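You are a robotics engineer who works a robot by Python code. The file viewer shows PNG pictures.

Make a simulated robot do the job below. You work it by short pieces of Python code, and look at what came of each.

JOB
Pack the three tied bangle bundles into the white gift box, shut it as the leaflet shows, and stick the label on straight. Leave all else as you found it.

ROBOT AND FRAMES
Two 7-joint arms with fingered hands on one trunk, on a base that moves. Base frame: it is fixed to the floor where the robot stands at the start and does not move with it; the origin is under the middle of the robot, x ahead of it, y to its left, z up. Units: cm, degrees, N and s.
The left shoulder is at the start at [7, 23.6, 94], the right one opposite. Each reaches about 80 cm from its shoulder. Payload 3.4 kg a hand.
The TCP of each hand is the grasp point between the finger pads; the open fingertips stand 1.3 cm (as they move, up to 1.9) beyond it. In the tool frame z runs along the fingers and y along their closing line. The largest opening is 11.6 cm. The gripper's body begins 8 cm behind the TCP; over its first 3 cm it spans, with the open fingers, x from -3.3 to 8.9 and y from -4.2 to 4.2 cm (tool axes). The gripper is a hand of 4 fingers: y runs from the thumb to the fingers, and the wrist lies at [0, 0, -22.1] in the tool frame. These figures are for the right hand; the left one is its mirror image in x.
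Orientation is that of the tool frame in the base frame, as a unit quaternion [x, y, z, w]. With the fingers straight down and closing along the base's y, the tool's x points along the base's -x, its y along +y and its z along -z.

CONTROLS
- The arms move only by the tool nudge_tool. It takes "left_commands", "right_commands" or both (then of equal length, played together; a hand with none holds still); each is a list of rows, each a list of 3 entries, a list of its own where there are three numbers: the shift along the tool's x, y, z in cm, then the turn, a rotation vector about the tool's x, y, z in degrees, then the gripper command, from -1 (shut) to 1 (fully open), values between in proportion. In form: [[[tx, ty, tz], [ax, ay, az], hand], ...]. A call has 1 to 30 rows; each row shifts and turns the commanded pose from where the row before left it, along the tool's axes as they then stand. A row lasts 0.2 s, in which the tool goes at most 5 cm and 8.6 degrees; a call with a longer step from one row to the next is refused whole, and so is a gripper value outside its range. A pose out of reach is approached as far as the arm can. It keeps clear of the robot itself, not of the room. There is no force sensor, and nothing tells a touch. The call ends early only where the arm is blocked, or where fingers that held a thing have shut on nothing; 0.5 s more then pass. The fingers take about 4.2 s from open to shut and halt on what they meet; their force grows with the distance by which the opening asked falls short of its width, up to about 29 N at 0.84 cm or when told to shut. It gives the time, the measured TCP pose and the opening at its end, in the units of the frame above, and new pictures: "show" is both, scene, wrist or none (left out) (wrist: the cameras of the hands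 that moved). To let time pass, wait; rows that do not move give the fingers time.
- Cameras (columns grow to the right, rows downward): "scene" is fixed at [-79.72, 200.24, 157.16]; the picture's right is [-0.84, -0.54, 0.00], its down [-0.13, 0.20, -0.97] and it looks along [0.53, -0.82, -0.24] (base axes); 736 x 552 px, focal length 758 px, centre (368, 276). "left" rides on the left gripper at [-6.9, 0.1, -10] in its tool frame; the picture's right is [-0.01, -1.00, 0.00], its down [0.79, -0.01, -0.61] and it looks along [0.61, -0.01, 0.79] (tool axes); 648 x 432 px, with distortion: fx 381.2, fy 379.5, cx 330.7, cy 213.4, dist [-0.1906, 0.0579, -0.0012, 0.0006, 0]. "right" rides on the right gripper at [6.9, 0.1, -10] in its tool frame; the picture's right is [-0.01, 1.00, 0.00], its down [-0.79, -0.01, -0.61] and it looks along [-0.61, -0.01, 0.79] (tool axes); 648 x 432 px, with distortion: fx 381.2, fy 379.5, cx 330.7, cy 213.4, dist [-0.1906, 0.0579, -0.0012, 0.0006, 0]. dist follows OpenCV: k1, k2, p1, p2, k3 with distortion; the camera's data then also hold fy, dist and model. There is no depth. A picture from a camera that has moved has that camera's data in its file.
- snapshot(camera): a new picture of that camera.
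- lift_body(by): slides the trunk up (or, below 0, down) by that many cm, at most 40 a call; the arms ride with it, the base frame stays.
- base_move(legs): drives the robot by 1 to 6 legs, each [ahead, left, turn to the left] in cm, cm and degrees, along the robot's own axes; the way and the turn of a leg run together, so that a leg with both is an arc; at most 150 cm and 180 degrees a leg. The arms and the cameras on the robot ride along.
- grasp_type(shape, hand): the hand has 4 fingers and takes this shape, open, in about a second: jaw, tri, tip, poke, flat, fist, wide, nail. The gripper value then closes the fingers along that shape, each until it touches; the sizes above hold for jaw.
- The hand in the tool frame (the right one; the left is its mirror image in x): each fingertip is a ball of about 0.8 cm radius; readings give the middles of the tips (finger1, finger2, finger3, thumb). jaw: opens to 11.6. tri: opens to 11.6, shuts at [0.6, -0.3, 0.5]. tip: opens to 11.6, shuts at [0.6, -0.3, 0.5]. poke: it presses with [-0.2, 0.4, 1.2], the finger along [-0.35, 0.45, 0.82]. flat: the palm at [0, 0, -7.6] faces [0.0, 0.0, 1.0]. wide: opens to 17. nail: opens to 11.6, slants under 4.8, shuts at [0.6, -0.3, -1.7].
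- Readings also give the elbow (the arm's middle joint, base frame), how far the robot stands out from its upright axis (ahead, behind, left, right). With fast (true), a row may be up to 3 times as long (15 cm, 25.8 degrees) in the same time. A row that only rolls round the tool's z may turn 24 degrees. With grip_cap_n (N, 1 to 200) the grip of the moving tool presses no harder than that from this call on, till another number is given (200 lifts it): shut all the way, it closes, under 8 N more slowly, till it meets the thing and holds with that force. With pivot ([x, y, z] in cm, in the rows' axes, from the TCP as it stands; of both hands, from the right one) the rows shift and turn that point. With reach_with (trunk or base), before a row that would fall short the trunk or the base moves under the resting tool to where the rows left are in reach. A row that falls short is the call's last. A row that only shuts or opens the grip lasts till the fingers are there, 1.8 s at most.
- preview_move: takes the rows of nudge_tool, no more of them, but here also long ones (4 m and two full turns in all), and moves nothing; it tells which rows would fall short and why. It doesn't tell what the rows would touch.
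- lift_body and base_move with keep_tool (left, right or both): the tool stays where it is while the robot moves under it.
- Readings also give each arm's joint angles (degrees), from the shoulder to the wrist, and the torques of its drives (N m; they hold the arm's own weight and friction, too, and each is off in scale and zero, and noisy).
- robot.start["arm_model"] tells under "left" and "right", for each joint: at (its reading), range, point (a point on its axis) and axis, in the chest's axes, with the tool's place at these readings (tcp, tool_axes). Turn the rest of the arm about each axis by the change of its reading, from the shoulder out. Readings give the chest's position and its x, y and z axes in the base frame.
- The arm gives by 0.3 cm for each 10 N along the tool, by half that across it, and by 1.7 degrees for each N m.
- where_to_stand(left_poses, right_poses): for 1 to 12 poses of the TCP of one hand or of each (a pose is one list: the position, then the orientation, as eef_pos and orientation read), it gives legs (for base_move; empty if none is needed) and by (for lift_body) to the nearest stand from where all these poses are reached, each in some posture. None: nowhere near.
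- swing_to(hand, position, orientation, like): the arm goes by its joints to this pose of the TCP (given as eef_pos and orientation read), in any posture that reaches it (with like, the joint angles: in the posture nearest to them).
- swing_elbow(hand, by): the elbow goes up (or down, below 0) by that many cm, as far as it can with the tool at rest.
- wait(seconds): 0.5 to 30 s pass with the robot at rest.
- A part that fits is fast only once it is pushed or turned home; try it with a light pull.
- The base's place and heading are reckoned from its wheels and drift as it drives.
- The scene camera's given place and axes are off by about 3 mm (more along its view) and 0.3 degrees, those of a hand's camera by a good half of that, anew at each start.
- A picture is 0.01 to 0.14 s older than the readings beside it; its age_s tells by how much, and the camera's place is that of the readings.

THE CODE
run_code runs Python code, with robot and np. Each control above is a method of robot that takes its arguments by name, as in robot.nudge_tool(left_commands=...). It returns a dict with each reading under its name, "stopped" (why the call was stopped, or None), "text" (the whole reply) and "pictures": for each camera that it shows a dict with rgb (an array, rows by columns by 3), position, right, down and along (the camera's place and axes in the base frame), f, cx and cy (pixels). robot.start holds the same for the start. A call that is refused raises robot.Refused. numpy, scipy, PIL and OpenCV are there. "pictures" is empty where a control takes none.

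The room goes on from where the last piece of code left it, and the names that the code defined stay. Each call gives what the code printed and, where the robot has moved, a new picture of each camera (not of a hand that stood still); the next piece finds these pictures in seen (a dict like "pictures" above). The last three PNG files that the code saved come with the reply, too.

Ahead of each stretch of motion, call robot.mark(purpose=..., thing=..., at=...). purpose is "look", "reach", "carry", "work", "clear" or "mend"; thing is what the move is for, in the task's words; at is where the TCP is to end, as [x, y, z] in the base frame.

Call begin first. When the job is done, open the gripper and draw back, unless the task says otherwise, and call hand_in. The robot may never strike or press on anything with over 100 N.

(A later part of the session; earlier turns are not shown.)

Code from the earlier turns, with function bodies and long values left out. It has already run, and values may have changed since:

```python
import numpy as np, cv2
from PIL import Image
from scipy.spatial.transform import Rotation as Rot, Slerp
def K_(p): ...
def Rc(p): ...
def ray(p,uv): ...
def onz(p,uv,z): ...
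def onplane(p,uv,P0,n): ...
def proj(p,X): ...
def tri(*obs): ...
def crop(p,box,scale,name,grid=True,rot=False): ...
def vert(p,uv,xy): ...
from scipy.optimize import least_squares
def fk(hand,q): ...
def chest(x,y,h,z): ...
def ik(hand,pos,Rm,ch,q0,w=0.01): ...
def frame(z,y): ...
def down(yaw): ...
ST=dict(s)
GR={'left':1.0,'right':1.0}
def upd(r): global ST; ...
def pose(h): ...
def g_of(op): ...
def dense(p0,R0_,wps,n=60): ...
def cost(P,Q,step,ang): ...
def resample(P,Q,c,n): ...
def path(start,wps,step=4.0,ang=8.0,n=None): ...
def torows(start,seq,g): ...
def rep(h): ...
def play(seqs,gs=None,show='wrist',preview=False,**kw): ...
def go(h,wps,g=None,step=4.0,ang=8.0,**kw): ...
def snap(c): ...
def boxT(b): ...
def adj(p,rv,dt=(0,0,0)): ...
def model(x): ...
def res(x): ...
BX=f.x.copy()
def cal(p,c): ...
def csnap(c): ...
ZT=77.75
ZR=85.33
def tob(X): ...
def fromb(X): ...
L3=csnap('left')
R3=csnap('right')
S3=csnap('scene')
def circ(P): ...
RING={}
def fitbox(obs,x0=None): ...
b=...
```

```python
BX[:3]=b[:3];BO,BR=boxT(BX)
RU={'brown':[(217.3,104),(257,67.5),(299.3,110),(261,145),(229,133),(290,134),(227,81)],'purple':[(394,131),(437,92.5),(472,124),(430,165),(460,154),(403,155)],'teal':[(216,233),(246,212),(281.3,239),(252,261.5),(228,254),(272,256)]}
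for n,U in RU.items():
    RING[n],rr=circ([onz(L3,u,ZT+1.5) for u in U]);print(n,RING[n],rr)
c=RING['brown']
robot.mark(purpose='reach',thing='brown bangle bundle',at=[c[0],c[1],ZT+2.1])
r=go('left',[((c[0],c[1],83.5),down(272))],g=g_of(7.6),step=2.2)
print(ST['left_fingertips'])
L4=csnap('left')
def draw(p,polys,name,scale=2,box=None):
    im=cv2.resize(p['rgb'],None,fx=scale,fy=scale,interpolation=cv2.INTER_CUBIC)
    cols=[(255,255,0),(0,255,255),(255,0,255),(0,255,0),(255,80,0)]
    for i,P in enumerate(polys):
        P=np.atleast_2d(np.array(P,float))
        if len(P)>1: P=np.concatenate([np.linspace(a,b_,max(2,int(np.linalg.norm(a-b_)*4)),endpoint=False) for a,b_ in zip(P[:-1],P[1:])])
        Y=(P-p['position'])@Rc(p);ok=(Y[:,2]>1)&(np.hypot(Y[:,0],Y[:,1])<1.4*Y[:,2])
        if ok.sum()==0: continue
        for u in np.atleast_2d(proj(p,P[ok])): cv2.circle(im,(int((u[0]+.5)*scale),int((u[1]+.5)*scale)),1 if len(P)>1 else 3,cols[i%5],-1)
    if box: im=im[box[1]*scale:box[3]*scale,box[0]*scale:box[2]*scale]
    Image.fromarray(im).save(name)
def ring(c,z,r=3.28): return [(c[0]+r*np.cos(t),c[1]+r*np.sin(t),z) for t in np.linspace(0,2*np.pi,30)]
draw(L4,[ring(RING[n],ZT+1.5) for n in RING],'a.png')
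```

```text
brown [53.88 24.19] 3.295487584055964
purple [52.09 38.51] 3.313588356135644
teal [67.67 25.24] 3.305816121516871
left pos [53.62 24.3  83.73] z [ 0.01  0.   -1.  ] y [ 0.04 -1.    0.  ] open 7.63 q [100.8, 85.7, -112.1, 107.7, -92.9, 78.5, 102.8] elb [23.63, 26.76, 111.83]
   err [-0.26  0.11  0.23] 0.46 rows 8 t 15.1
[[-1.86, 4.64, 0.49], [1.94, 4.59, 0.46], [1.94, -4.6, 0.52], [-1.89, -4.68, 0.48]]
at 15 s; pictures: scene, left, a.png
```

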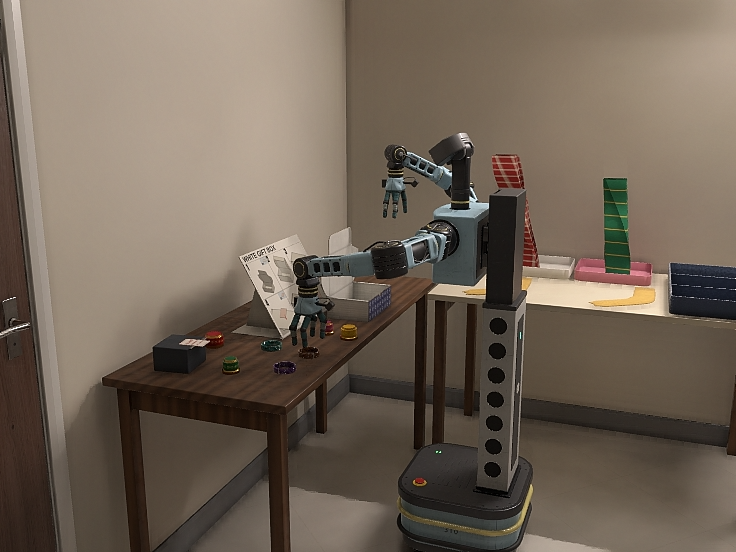

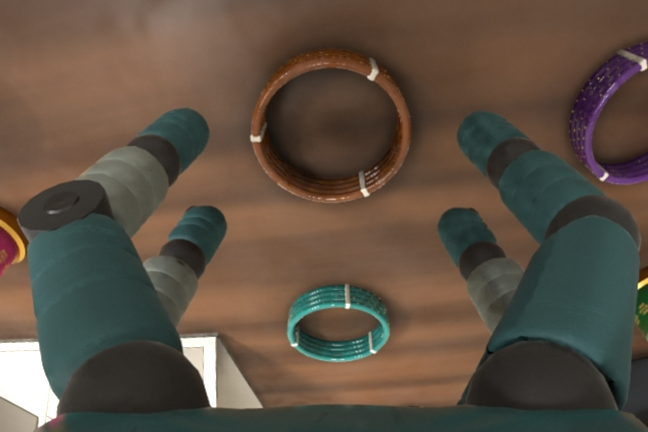

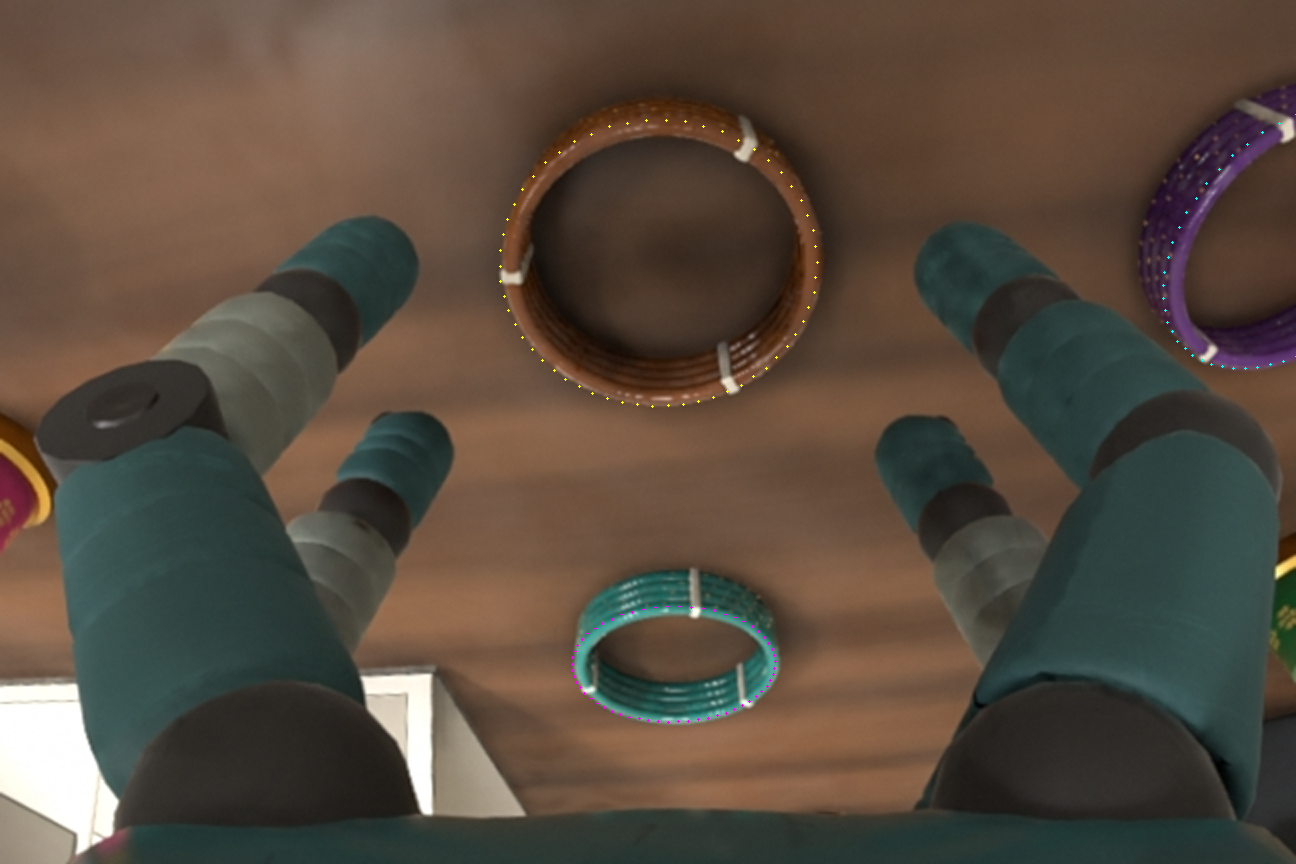

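```python
def tool_pt(p,h_pose,uv,x):
    o,r_=ray(p,uv);P,R=h_pose;o=R.T@(o-P);r_=R.T@r_;return o+r_*(x-o[0])/r_[0]
hp=pose('left')
for n,u,x in [('knuckle disc c',(62,203),-2.9),('knuckle disc c',(62,203),-3.1),('disc out',(18,222),-2.9),('prox outer',(28,260),-1.9),('tip c',(183,135),-1.9),('dip',(152,160),-1.9),('knuckle R out',(640,240),-1.9),('knuckle R in',(547,240),-1.9),('dipR',(513,163),-1.9),('tipR',(483,137),-1.9),('base R out',(620,405),-1.9),('base R in',(465,400),-1.9),('far tip',(206,227),1.9),('far dip',(183,257),1.9)]:
    print(n,tool_pt(L4,hp,u,x))
for n,a,b_ in [('t1',(283,79.5),(373,74)),('t2',(219.5,101.3),(256,138.5)),('t3',(272.7,142),(365,192)),('teal1',(256.3,215),(347.3,305)),('teal2',(219.3,241),(294,343.5)),('teal3',(270,255.5),(373,351))]:
    print(n,*tri((L3,a),(L4,b_)))
crop(csnap('scene'),(270,240,360,370),8,'a.png')
crop(S3,(370,135,430,230),10,'b.png')
```

```text
knuckle disc c [-2.9   5.24 -4.42]
knuckle disc c [-3.1   4.98 -4.7 ]
disc out [-2.9   5.83 -5.02]
prox outer [-1.9   6.18 -5.  ]
tip c [-1.9   4.55  0.51]
dip [-1.9   4.95 -1.02]
knuckle R out [-1.9  -6.67 -4.34]
knuckle R in [-1.9  -4.36 -4.29]
dipR [-1.9  -4.89 -1.09]
tipR [-1.9  -4.56  0.48]
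base R out [-1.9  -3.91 -7.82]
base R in [-1.9  -1.69 -7.55]
far tip [1.9  4.59 0.74]
far dip [ 1.9   4.99 -0.86]
t1 [50.94 25.68 79.63] [0.02, 0.02]
t2 [53.67 21.24 79.86] [0.05, 0.05]
t3 [56.34 25.88 79.51] [0.04, 0.04]
teal1 [64.33 25.66 79.48] [0.04, 0.04]
teal2 [68.75 22.44 79.34] [0.06, 0.06]
teal3 [69.22 27.76 79.51] [0.03, 0.03]
at 15 s; pictures: a.png, b.png
```

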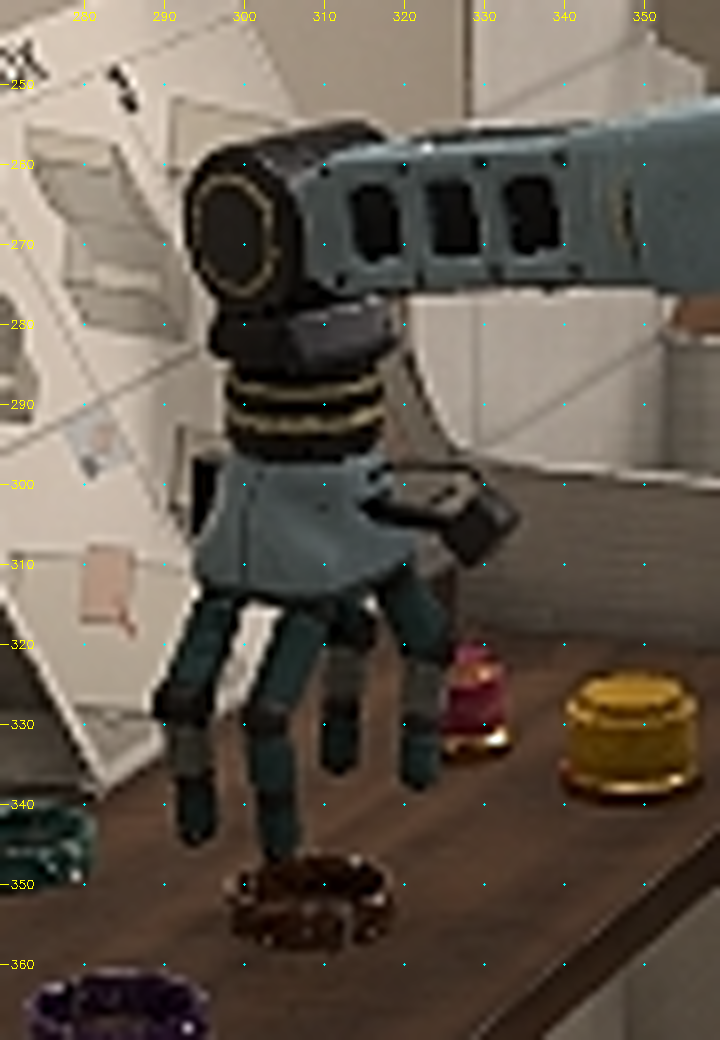

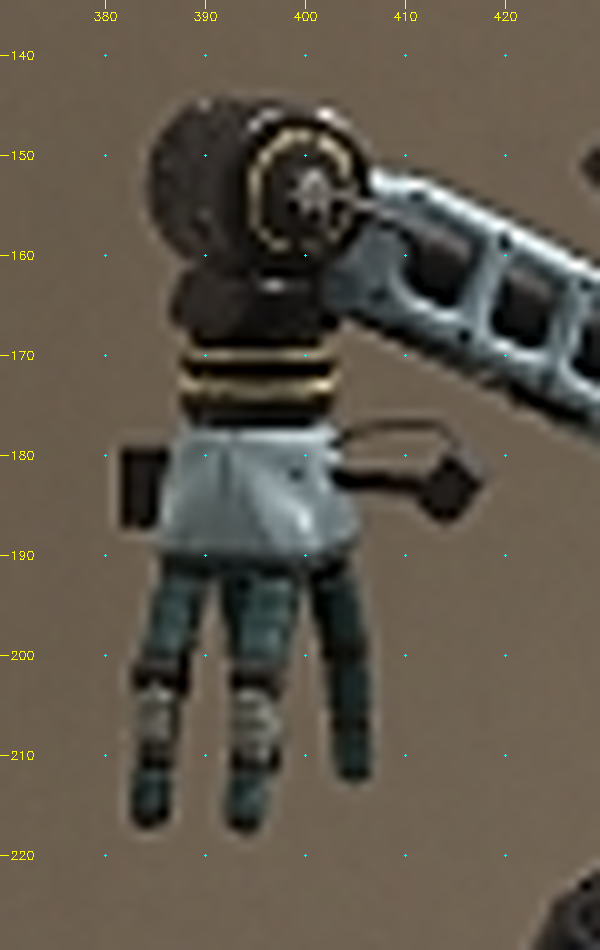

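```python
ZT=77.85
def grip(h,op,cap=None,show='none',n=1):
    g=-1.0 if op is None else g_of(op)
    kw={} if cap is None else {'grip_cap_n':cap}
    r=upd(robot.nudge_tool(**{h+'_commands':[[[0,0,0],[0,0,0],g]]*n},show=show,**kw));GR[h]=g
    print(h,'opening',ST[h+'_opening'],ST[h+'_fingertips'],'t',ST['time_s']);return r
c,_=circ([(50.94,25.68),(53.67,21.24),(56.34,25.88)]);print(c)
c=(c+RING['brown'])/2
r=go('left',[((c[0],c[1],79.35),down(272))],g=g_of(7.0),step=1.5,show='none')
grip('left',None,cap=5)
```

```text
[53.69 24.31]
left pos [53.88 24.38 79.31] z [ 0. -0. -1.] y [ 0.04 -1.    0.  ] open 6.97 q [95.4, 82.5, -114.4, 104.0, -94.0, 71.3, 102.7] elb [24.68, 26.84, 111.5]
   err [ 0.1   0.13 -0.04] 0.13 rows 3 t 16.1
left opening 5.06 [[-1.89, 3.39, 0.56], [1.94, 3.29, 0.45], [1.86, -3.47, 0.34], [-1.94, -3.22, 0.47]] t 17.9
at 18 s; pictures: scene, left
```

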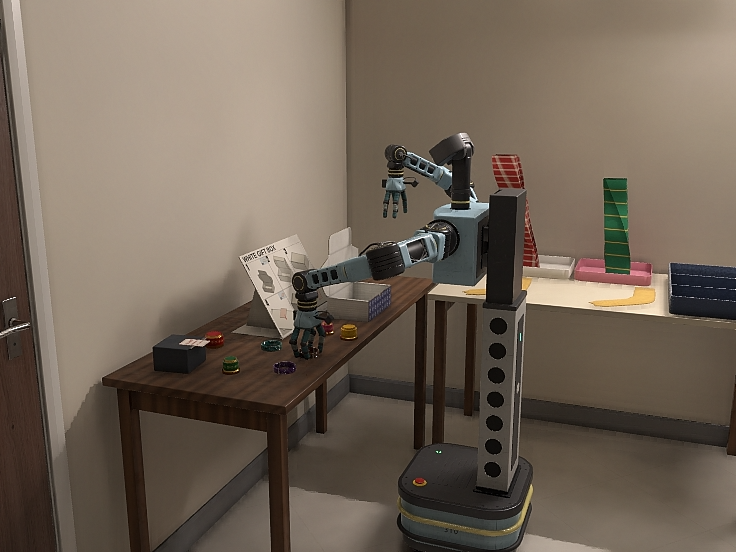

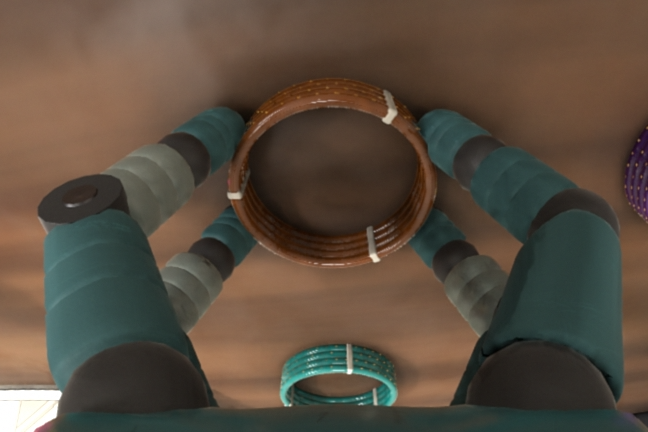

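```python
def rounded(p0,wps,rad=4.0):
    pts=[np.array(p0[0],float)]+[np.array(w[0],float) for w in wps]
    Rs=[p0[1]]
    for w in wps: Rs.append(Rs[-1] if w[1] is None else w[1])
    sl=lambda A,B,t:A@Rot.from_rotvec(Rot.from_matrix(A.T@B).as_rotvec()*t).as_matrix()
    out=[]
    for i in range(1,len(pts)-1):
        a,b_,c=pts[i-1:i+2];la,lc=np.linalg.norm(b_-a),np.linalg.norm(c-b_)
        ta,tc=min(.45,rad/max(la,1e-6)),min(.45,rad/max(lc,1e-6))
        A,C=b_+(a-b_)*ta,b_+(c-b_)*tc;RA,RC=sl(Rs[i],Rs[i-1],ta),sl(Rs[i],Rs[i+1],tc)
        for t in np.linspace(0,1,7): out.append(((1-t)**2*A+2*t*(1-t)*b_+t*t*C,sl(sl(RA,Rs[i],t),sl(Rs[i],RC,t),t)))
    return out+[(pts[-1],Rs[-1])]
def flow(h,wps,rad=4.0,**kw): return go(h,rounded(pose(h),wps,rad),**kw)
robot.mark(purpose='carry',thing='brown bangle bundle',at=fromb([2.3,0,79.65]).round(1).tolist())
p,_=pose('left')
r=flow('left',[((p[0],p[1]-1,89),None),(fromb([-1,12,90]),down(268)),(fromb([1.8,0,89]),down(268))],rad=5,step=3.3)
L5=csnap('left')
def boxpoly():
    D,Wd,wt=BX[3],BX[4],BX[7]
    return [[fromb(p) for p in [(-D/2+.3,-Wd/2+wt,z),(D/2-.3,-Wd/2+wt,z),(D/2-.3,Wd/2-wt,z),(-D/2+.3,Wd/2-wt,z),(-D/2+.3,-Wd/2+wt,z)]] for z in (ZR,78.0)]
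draw(L5,boxpoly(),'a.png')
Image.fromarray(snap('right')['rgb']).save('b.png')
```

```text
left pos [ 67.42 -23.89  88.66] z [-0.01  0.   -1.  ] y [-0.03 -1.   -0.  ] open 4.94 q [98.9, -0.3, -102.2, 76.2, -78.2, 80.4, 151.3] elb [51.1, 1.66, 115.35]
   err [-0.19 -0.4  -0.34] 0.42 rows 18 t 22.8
at 23 s; pictures: scene, left, a.png, b.png
```

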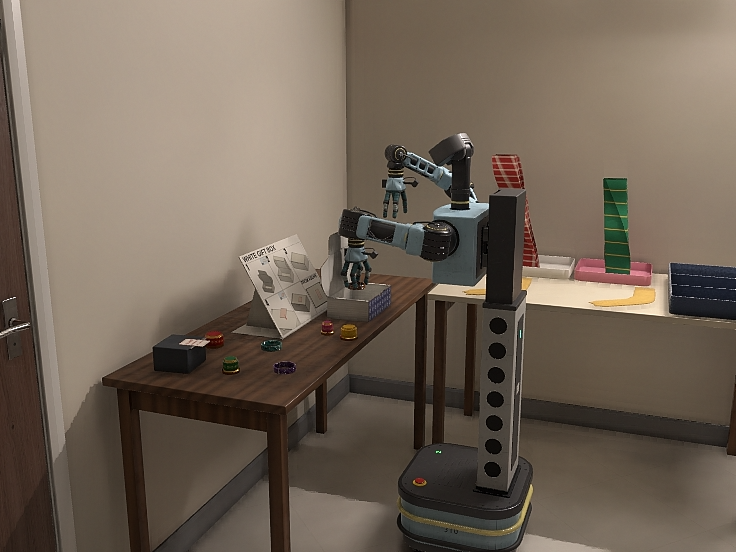

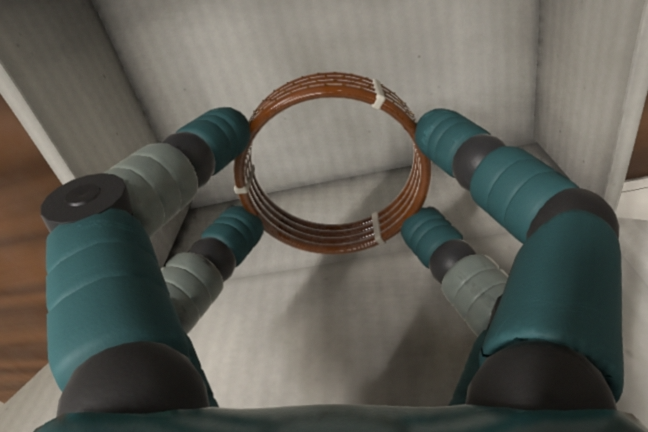

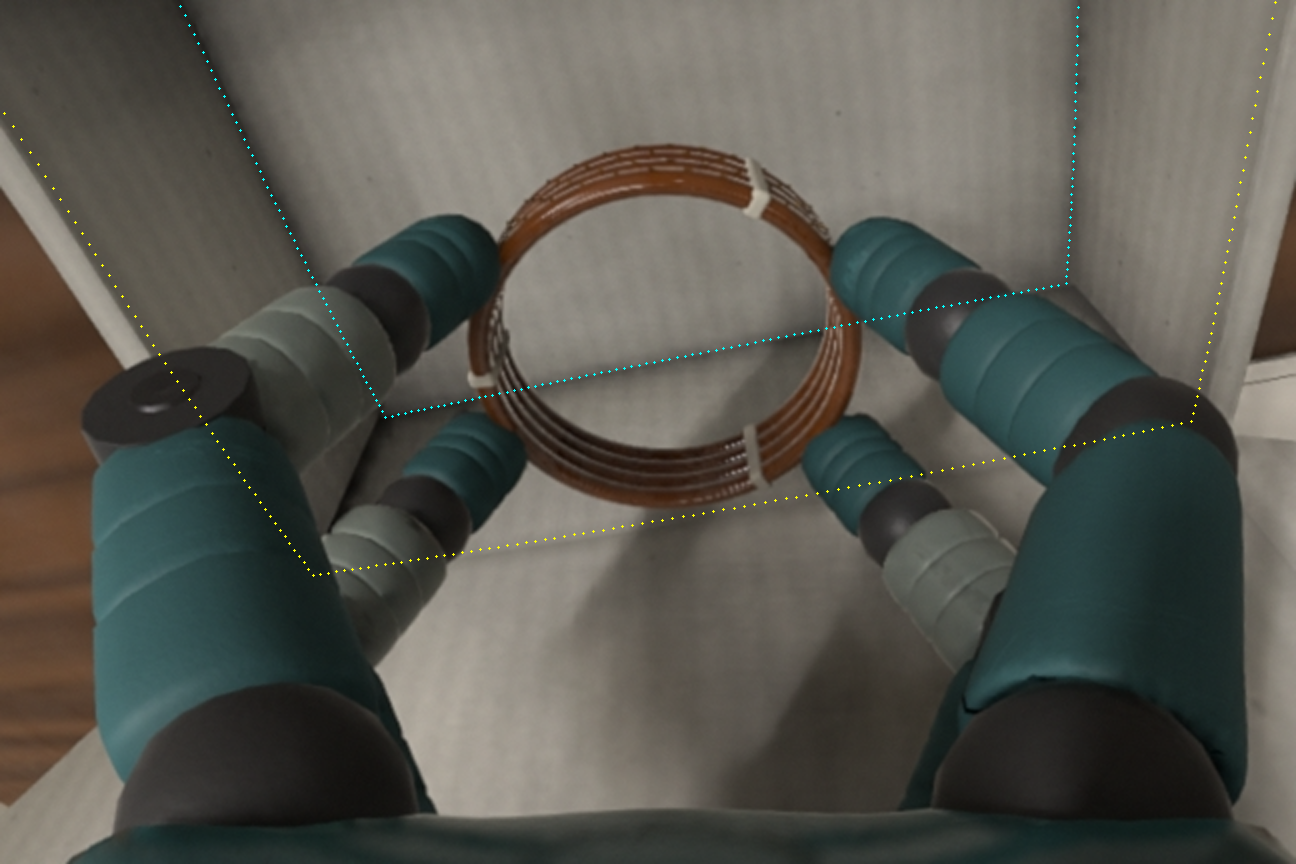

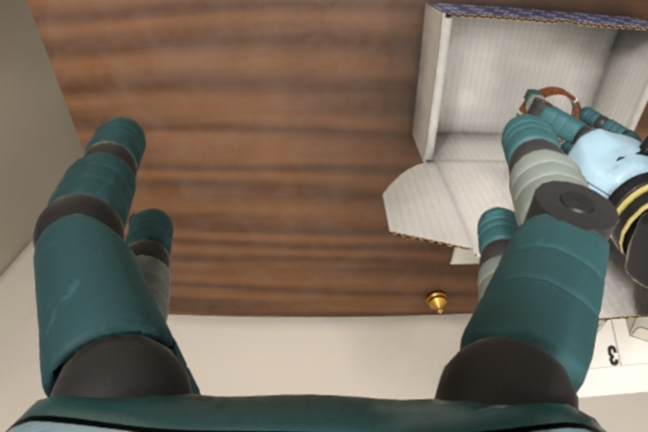

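```python
def tool_z(p,h_pose,uv,z):
    o,r_=ray(p,uv);P,R=h_pose;o=R.T@(o-P);r_=R.T@r_;return o+r_*(z-o[2])/r_[2]
hp=pose('left')
for nm,U in [('at grip',[(388,119),(235,196),(375,258)]),('now',[(378.5,102),(240,190.5),(380,240)])]:
    for z in [-.3,0,.3,.6]:
        P=np.array([tool_z(L5,hp,u,z) for u in U]);print(nm,z,*circ(P),np.linalg.norm(P-np.roll(P,1,0),axis=1))
print(ST['left_fingertips'])
```

```text
at grip -0.3 [-0.03 -0.13] 3.040936710059892 [5.25 5.24 5.3 ]
at grip 0 [ 0.18 -0.14] 3.1346815175864036 [5.41 5.41 5.47]
at grip 0.3 [ 0.39 -0.14] 3.228426325112914 [5.58 5.57 5.63]
at grip 0.6 [ 0.59 -0.14] 3.3221711326394234 [5.74 5.73 5.79]
now -0.3 [-0.58 -0.12] 2.852557111967965 [4.9  4.98 4.93]
now 0 [-0.39 -0.12] 2.94049462692353 [5.06 5.14 5.09]
now 0.3 [-0.2  -0.12] 3.028432141879094 [5.21 5.29 5.24]
now 0.6 [-0.01 -0.12] 3.116369656834658 [5.36 5.44 5.39]
[[-1.87, 3.33, 0.49], [1.93, 3.2, 0.49], [1.9, -3.23, 0.34], [-1.88, -3.2, 0.35]]
at 23 s; pictures: none, as the robot has not moved
```

```python
seq=path(pose('left'),[(fromb([2.3,0.1,81.6]),down(268))],step=1.9)
seq+=path(seq[-1],[(fromb([2.3,0.1,79.95]),down(268))],step=0.6)
r=play({'left':seq})
Image.fromarray(r['pictures']['left']['rgb']).save('a.png')
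robot.mark(purpose='clear',thing='brown bangle bundle',at=fromb([1,2,89]).round(1).tolist())
grip('left',6.6)
```

```text
left pos [ 68.15 -23.32  80.25] z [ 0.01 -0.   -1.  ] y [-0.04 -1.   -0.  ] open 4.91 q [90.3, -2.2, -108.4, 71.4, -83.9, 72.5, 149.0] elb [51.39, 1.22, 111.02]
   err [ 0.07 -0.03  0.3 ] 0.62 rows 7 t 24.5
left opening 6.6 [[-1.9, 4.07, 0.45], [1.88, 4.02, 0.5], [1.88, -4.18, 0.57], [-1.86, -4.11, 0.4]] t 26.1
at 26 s; pictures: scene, left, a.png
```

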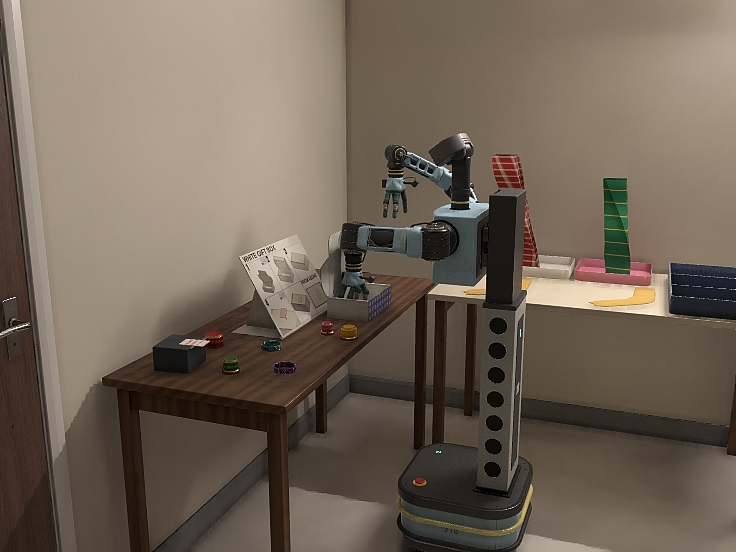

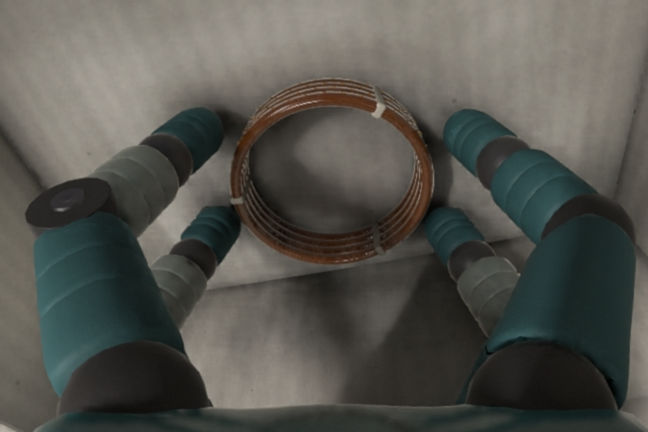

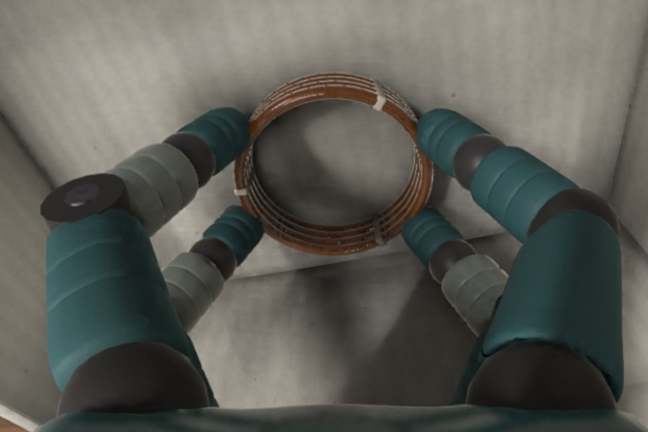

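```python
p,_=pose('left');print(p)
c=RING['purple']+[-0.1,0.05]
robot.mark(purpose='reach',thing='purple bangle bundle',at=[c[0],c[1],79.2])
r=flow('left',[(fromb([1.5,0.3,91]),None),(fromb([-1,20,90.5]),down(268)),((c[0],c[1]-2,88),down(266)),((c[0],c[1],82.5),down(266))],rad=4,step=4.2,g=g_of(6.8))
L6=csnap('left')
draw(L6,[ring(RING[n],ZT+1.5) for n in ('purple','teal')],'a.png')
```

```text
[ 68.14 -23.08  79.82]
left pos [52.05 38.49 82.68] z [-0. -0. -1.] y [-0.06 -1.    0.  ] open 6.72 q [102.4, 82.9, -117.1, 77.5, -85.0, 76.2, 68.9] elb [24.6, 27.01, 112.06]
   err [ 0.06 -0.07  0.18] 0.65 rows 19 t 31.1
at 31 s; pictures: scene, left, a.png
```

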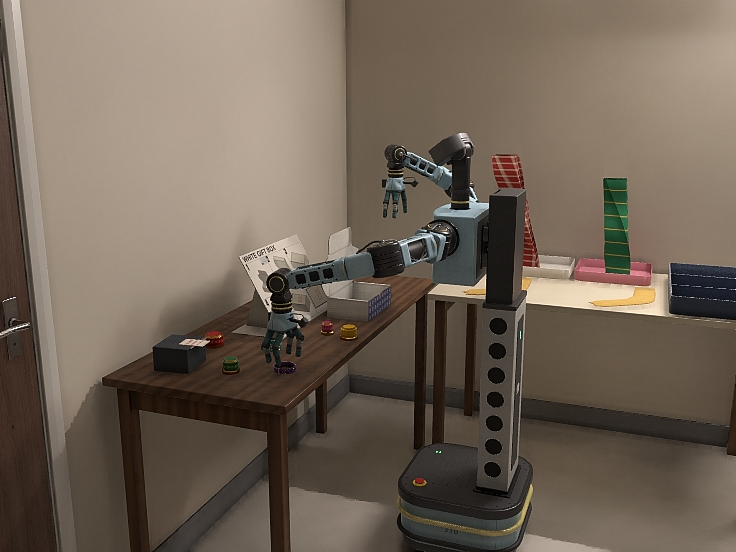

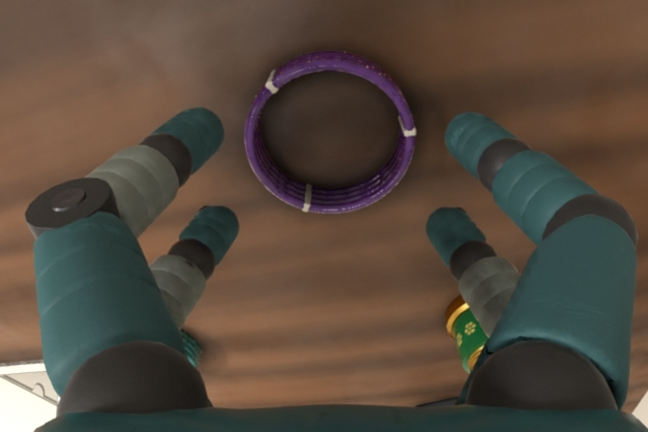

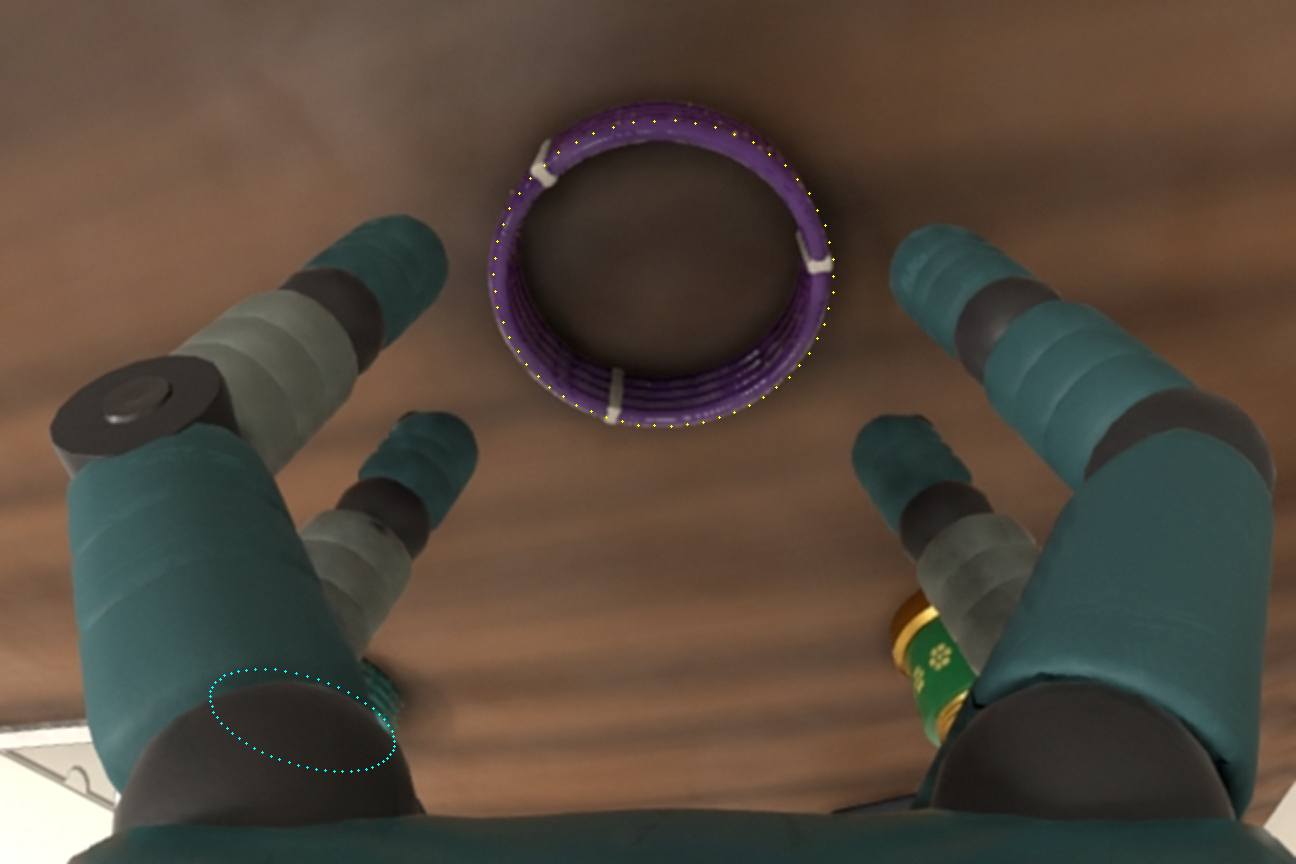

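```python
c=RING['purple']+[0,-0.03]
r=go('left',[((c[0],c[1],79.15),down(266))],g=g_of(6.3),step=1.3,show='none')
grip('left',None,cap=7,n=2)
robot.mark(purpose='carry',thing='purple bangle bundle',at=fromb([-0.6,-6.3,79.6]).round(1).tolist())
YB=BX[2]
p,R=pose('left')
seq=[(p+[0,0,.5],R),(p+[0,0,1.5],R),(p+[0,0,3.5],R)]
seq+=path(seq[-1],rounded(seq[-1],[((p[0],p[1]-1,89),None),(fromb([-1.5,14,90.5]),down(208)),(fromb([-0.6,-6.2,88.5]),down(180+YB))],4),step=3.5)
r=play({'left':seq})
L7=csnap('left');draw(L7,boxpoly()+[ring(fromb([2.3,0.2,0]),79.75)],'a.png')
Image.fromarray(snap('right')['rgb']).save('b.png');print(tob(pose('left')[0]))
```

```text
left pos [52.09 38.36 79.27] z [ 0.  0. -1.] y [-0.07 -1.   -0.  ] open 6.19 q [97.7, 81.5, -118.4, 76.1, -83.4, 69.7, 67.6] elb [25.27, 26.76, 111.44]
   err [ 0.   -0.12  0.12] 0.35 rows 3 t 32.2
left opening 4.96 [[-1.95, 3.41, 0.51], [1.89, 3.38, 0.56], [1.86, -3.29, 0.59], [-1.89, -3.25, 0.39]] t 33.7
left pos [ 66.17 -29.91  88.16] z [-0.  0. -1.] y [-0.98 -0.2   0.  ] open 4.93 q [96.1, -11.0, -100.3, 67.9, -80.0, 81.7, 77.8] elb [51.46, -3.23, 114.27]
   err [-0.34  0.13 -0.34] 0.2 rows 25 t 40.0
[-0.91 -6.   88.16]
at 40 s; pictures: scene, left, a.png, b.png
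```

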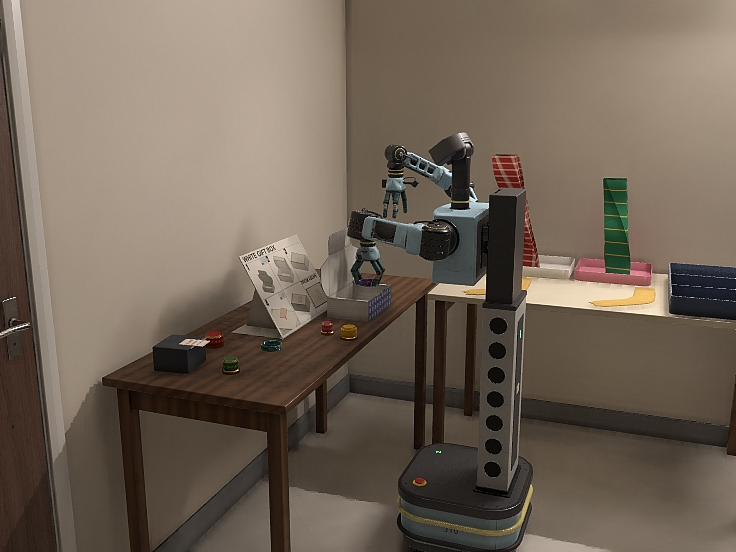

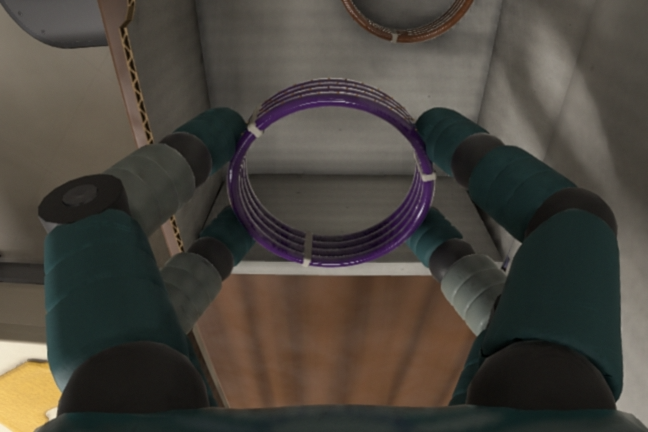

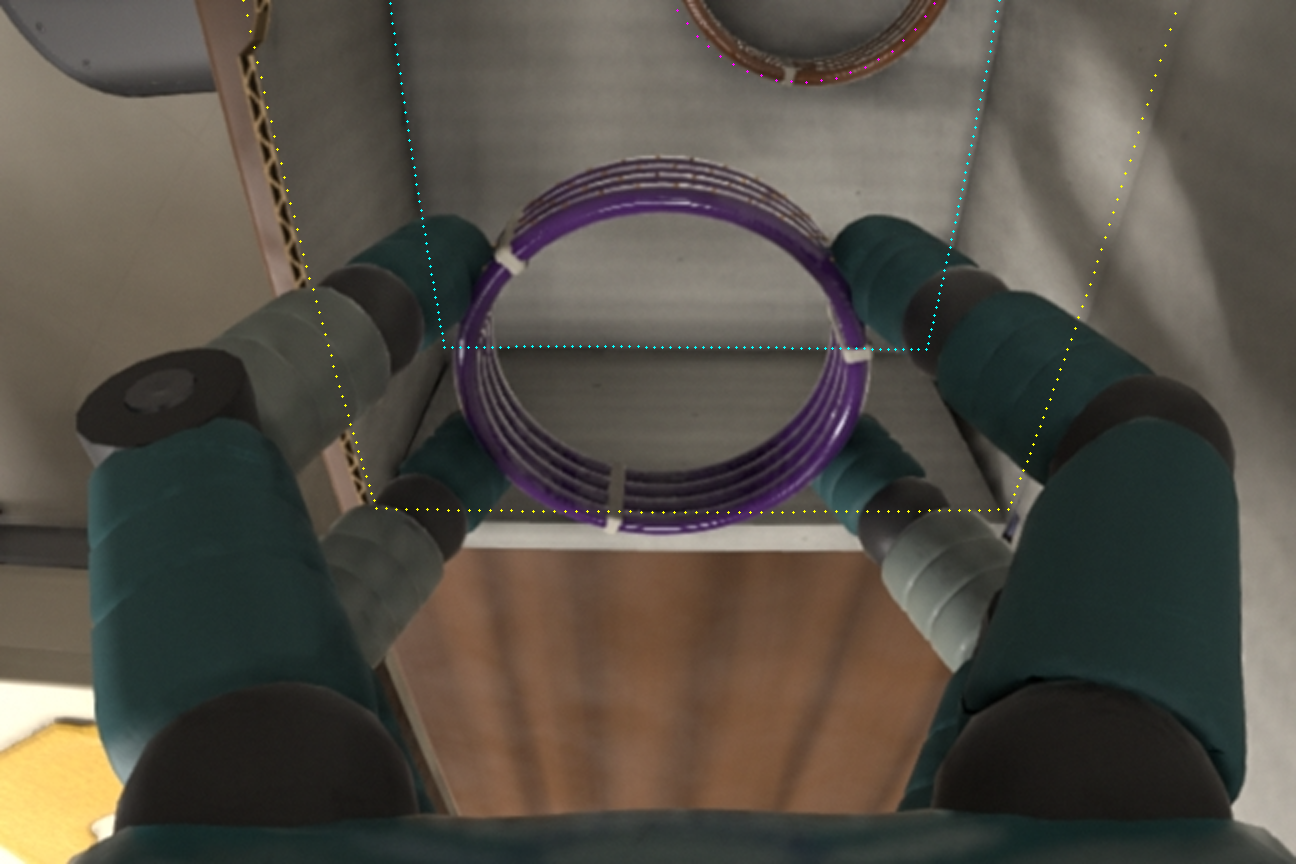

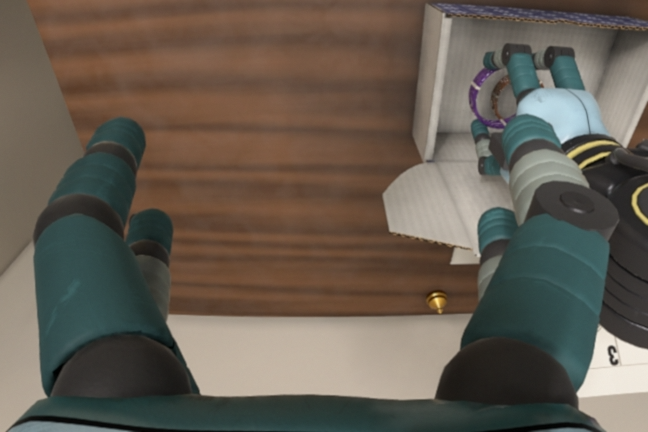

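```python
seq=path(pose('left'),[(fromb([-0.6,-6.25,81.2]),down(180+YB))],step=1.9)
seq+=path(seq[-1],[(fromb([-0.6,-6.25,79.55]),down(180+YB))],step=0.6)
r=play({'left':seq})
robot.mark(purpose='clear',thing='purple bangle bundle',at=fromb([-0.6,-6,89]).round(1).tolist())
r=grip('left',6.2,show='wrist');Image.fromarray(r['pictures']['left']['rgb']).save('b.png');print(tob(pose('left')[0]))
c=RING['teal']+[-0.1,0.03]
robot.mark(purpose='reach',thing='teal bangle bundle',at=[c[0],c[1],79.2])
r=flow('left',[(fromb([-0.4,-6.2,91.5]),None),(fromb([-1.5,34,90]),down(226)),((c[0]-1,c[1]-0.5,87),down(255)),((c[0],c[1],82.5),down(258))],rad=4,step=4.2)
L8=csnap('left')
draw(L8,[ring(RING['teal'],ZT+1.5)],'a.png')
Image.fromarray(snap('right')['rgb']).save('c.png')
```

```text
left pos [ 66.63 -30.19  79.65] z [-0.  0. -1.] y [-0.98 -0.2   0.  ] open 4.94 q [87.0, -14.4, -107.0, 61.4, -84.7, 74.4, 75.8] elb [51.05, -5.09, 109.89]
   err [ 0.11 -0.1   0.1 ] 0.2 rows 7 t 41.8
left opening 6.31 [[-1.91, 3.91, 0.5], [1.95, 3.9, 0.5], [1.91, -4.19, 0.52], [-1.94, -3.87, 0.37]] t 43.2
[-0.53 -6.35 79.61]
left pos [67.3  25.46 82.16] z [-0. -0. -1.] y [-0.2  -0.98  0.  ] open 6.2 q [94.0, 54.6, -111.1, 69.0, -81.1, 74.3, 79.6] elb [37.7, 23.53, 112.28]
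   err [-0.27  0.19 -0.34] 0.31 rows 18 t 48.1
at 48 s; pictures: scene, left, b.png, a.png, c.png
```

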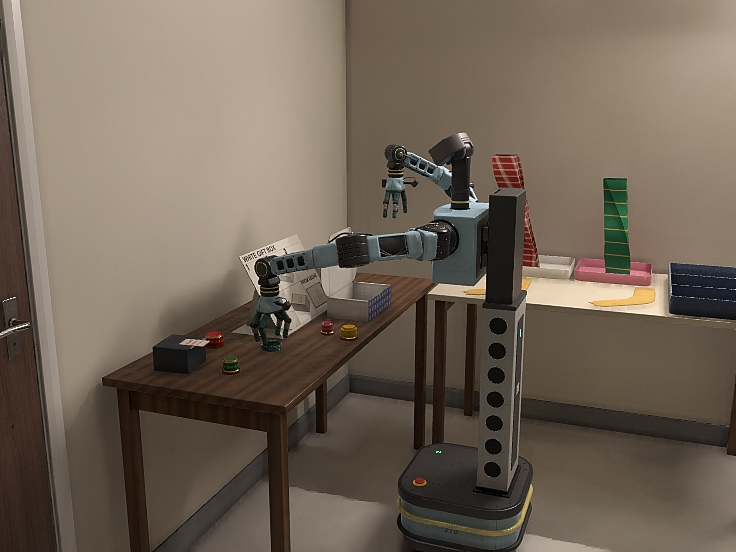

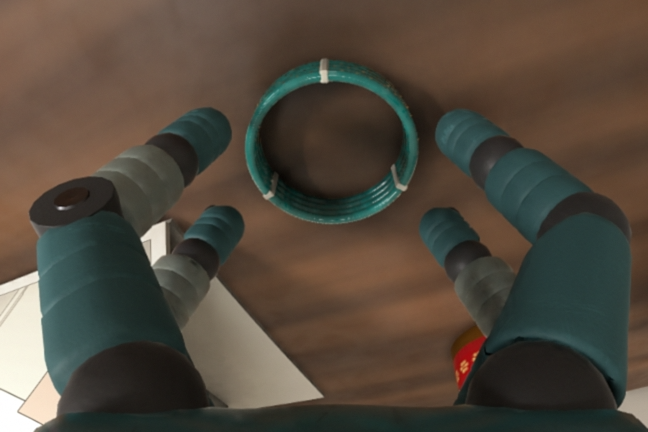

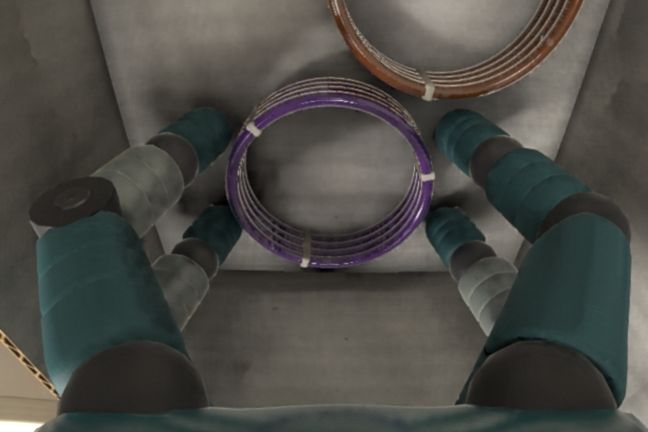

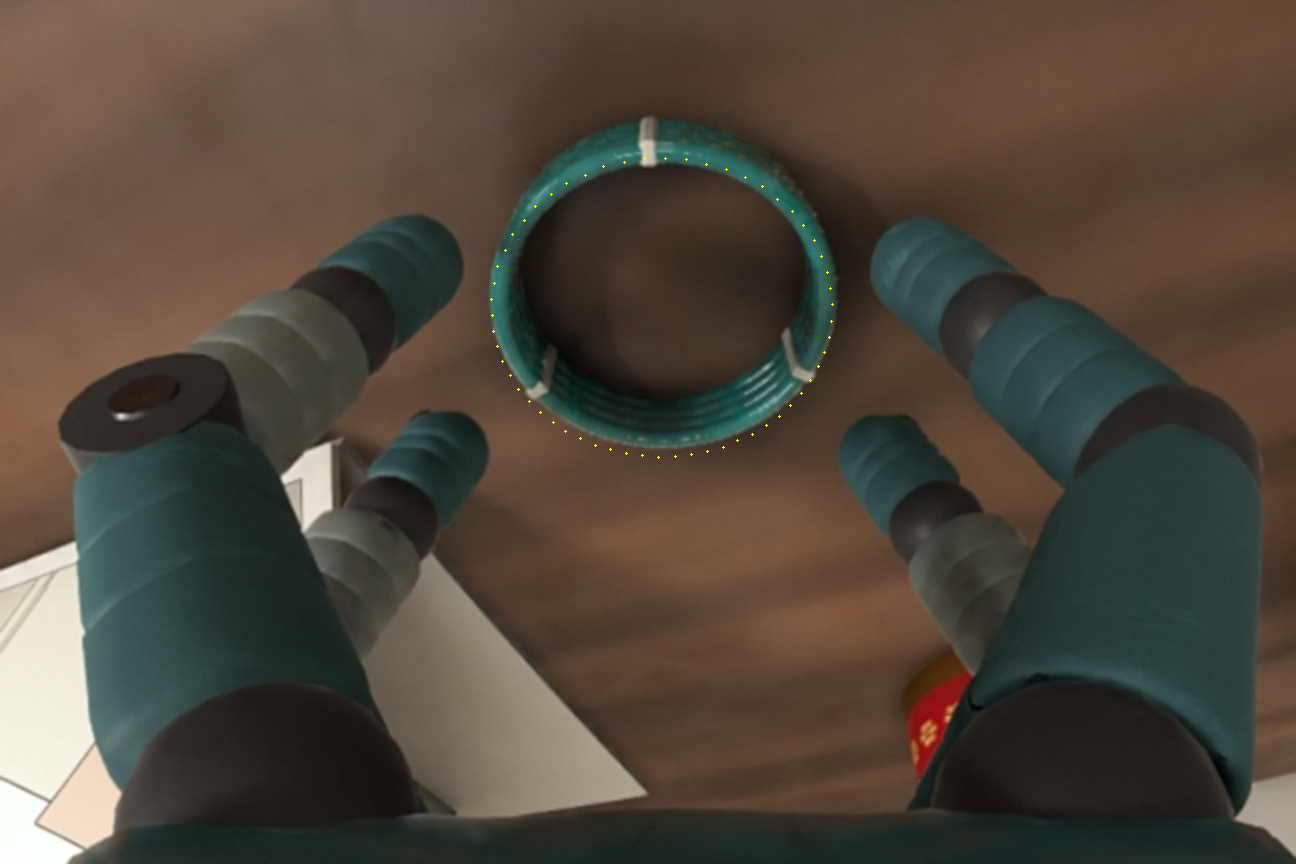

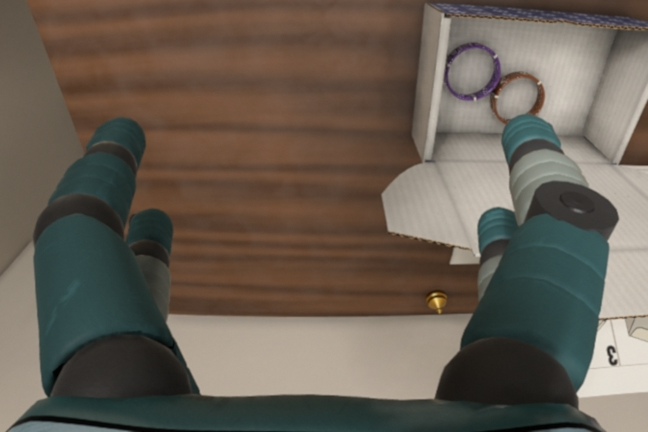

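```python
c,_=circ([onz(L8,u,79.5) for u in [(323.5,78),(268,196.5),(402,187)]]);print(c,_)
r=go('left',[((c[0],c[1],79.15),down(258))],step=1.1,show='none')
grip('left',None,cap=7,n=2)
robot.mark(purpose='carry',thing='teal bangle bundle',at=fromb([-0.6,6.4,79.6]).round(1).tolist())
p,R=pose('left')
seq=[(p+[0,0,.5],R),(p+[0,0,1.5],R),(p+[-.3,0,3.5],R)]
seq+=path(seq[-1],rounded(seq[-1],[(fromb([7,47.5,88]),down(252)),(fromb([-1,33,90]),down(226)),(fromb([-0.5,6.4,89]),down(180+YB))],4),step=3.5)
r=play({'left':seq})
L9=csnap('left');draw(L9,boxpoly()+[ring(fromb([2.55,0.15,0]),79.75),ring(fromb([-0.6,6.4,0]),79.75)],'a.png')
print(tob(pose('left')[0]))
```

```text
[67.43 25.32] 3.0998983314427826
left pos [67.32 25.15 79.28] z [ 0. -0. -1.] y [-0.2  -0.98  0.  ] open 6.13 q [90.4, 53.2, -111.2, 67.1, -81.3, 70.6, 79.3] elb [38.12, 23.07, 111.42]
   err [-0.11 -0.17  0.13] 0.24 rows 3 t 49.1
left opening 4.96 [[-1.91, 3.39, 0.41], [1.91, 3.33, 0.48], [1.93, -3.19, 0.39], [-1.8, -3.19, 0.43]] t 50.4
left pos [ 64.11 -17.7   88.61] z [-0.01  0.   -1.  ] y [-0.98 -0.2   0.01] open 4.93 q [98.9, 14.7, -101.2, 94.5, -81.9, 80.7, 78.7] elb [49.63, 8.99, 115.35]
   err [ 0.04 -0.02 -0.39] 0.37 rows 17 t 54.5
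[-0.47  6.37 88.61]
at 55 s; pictures: scene, left, a.png
```

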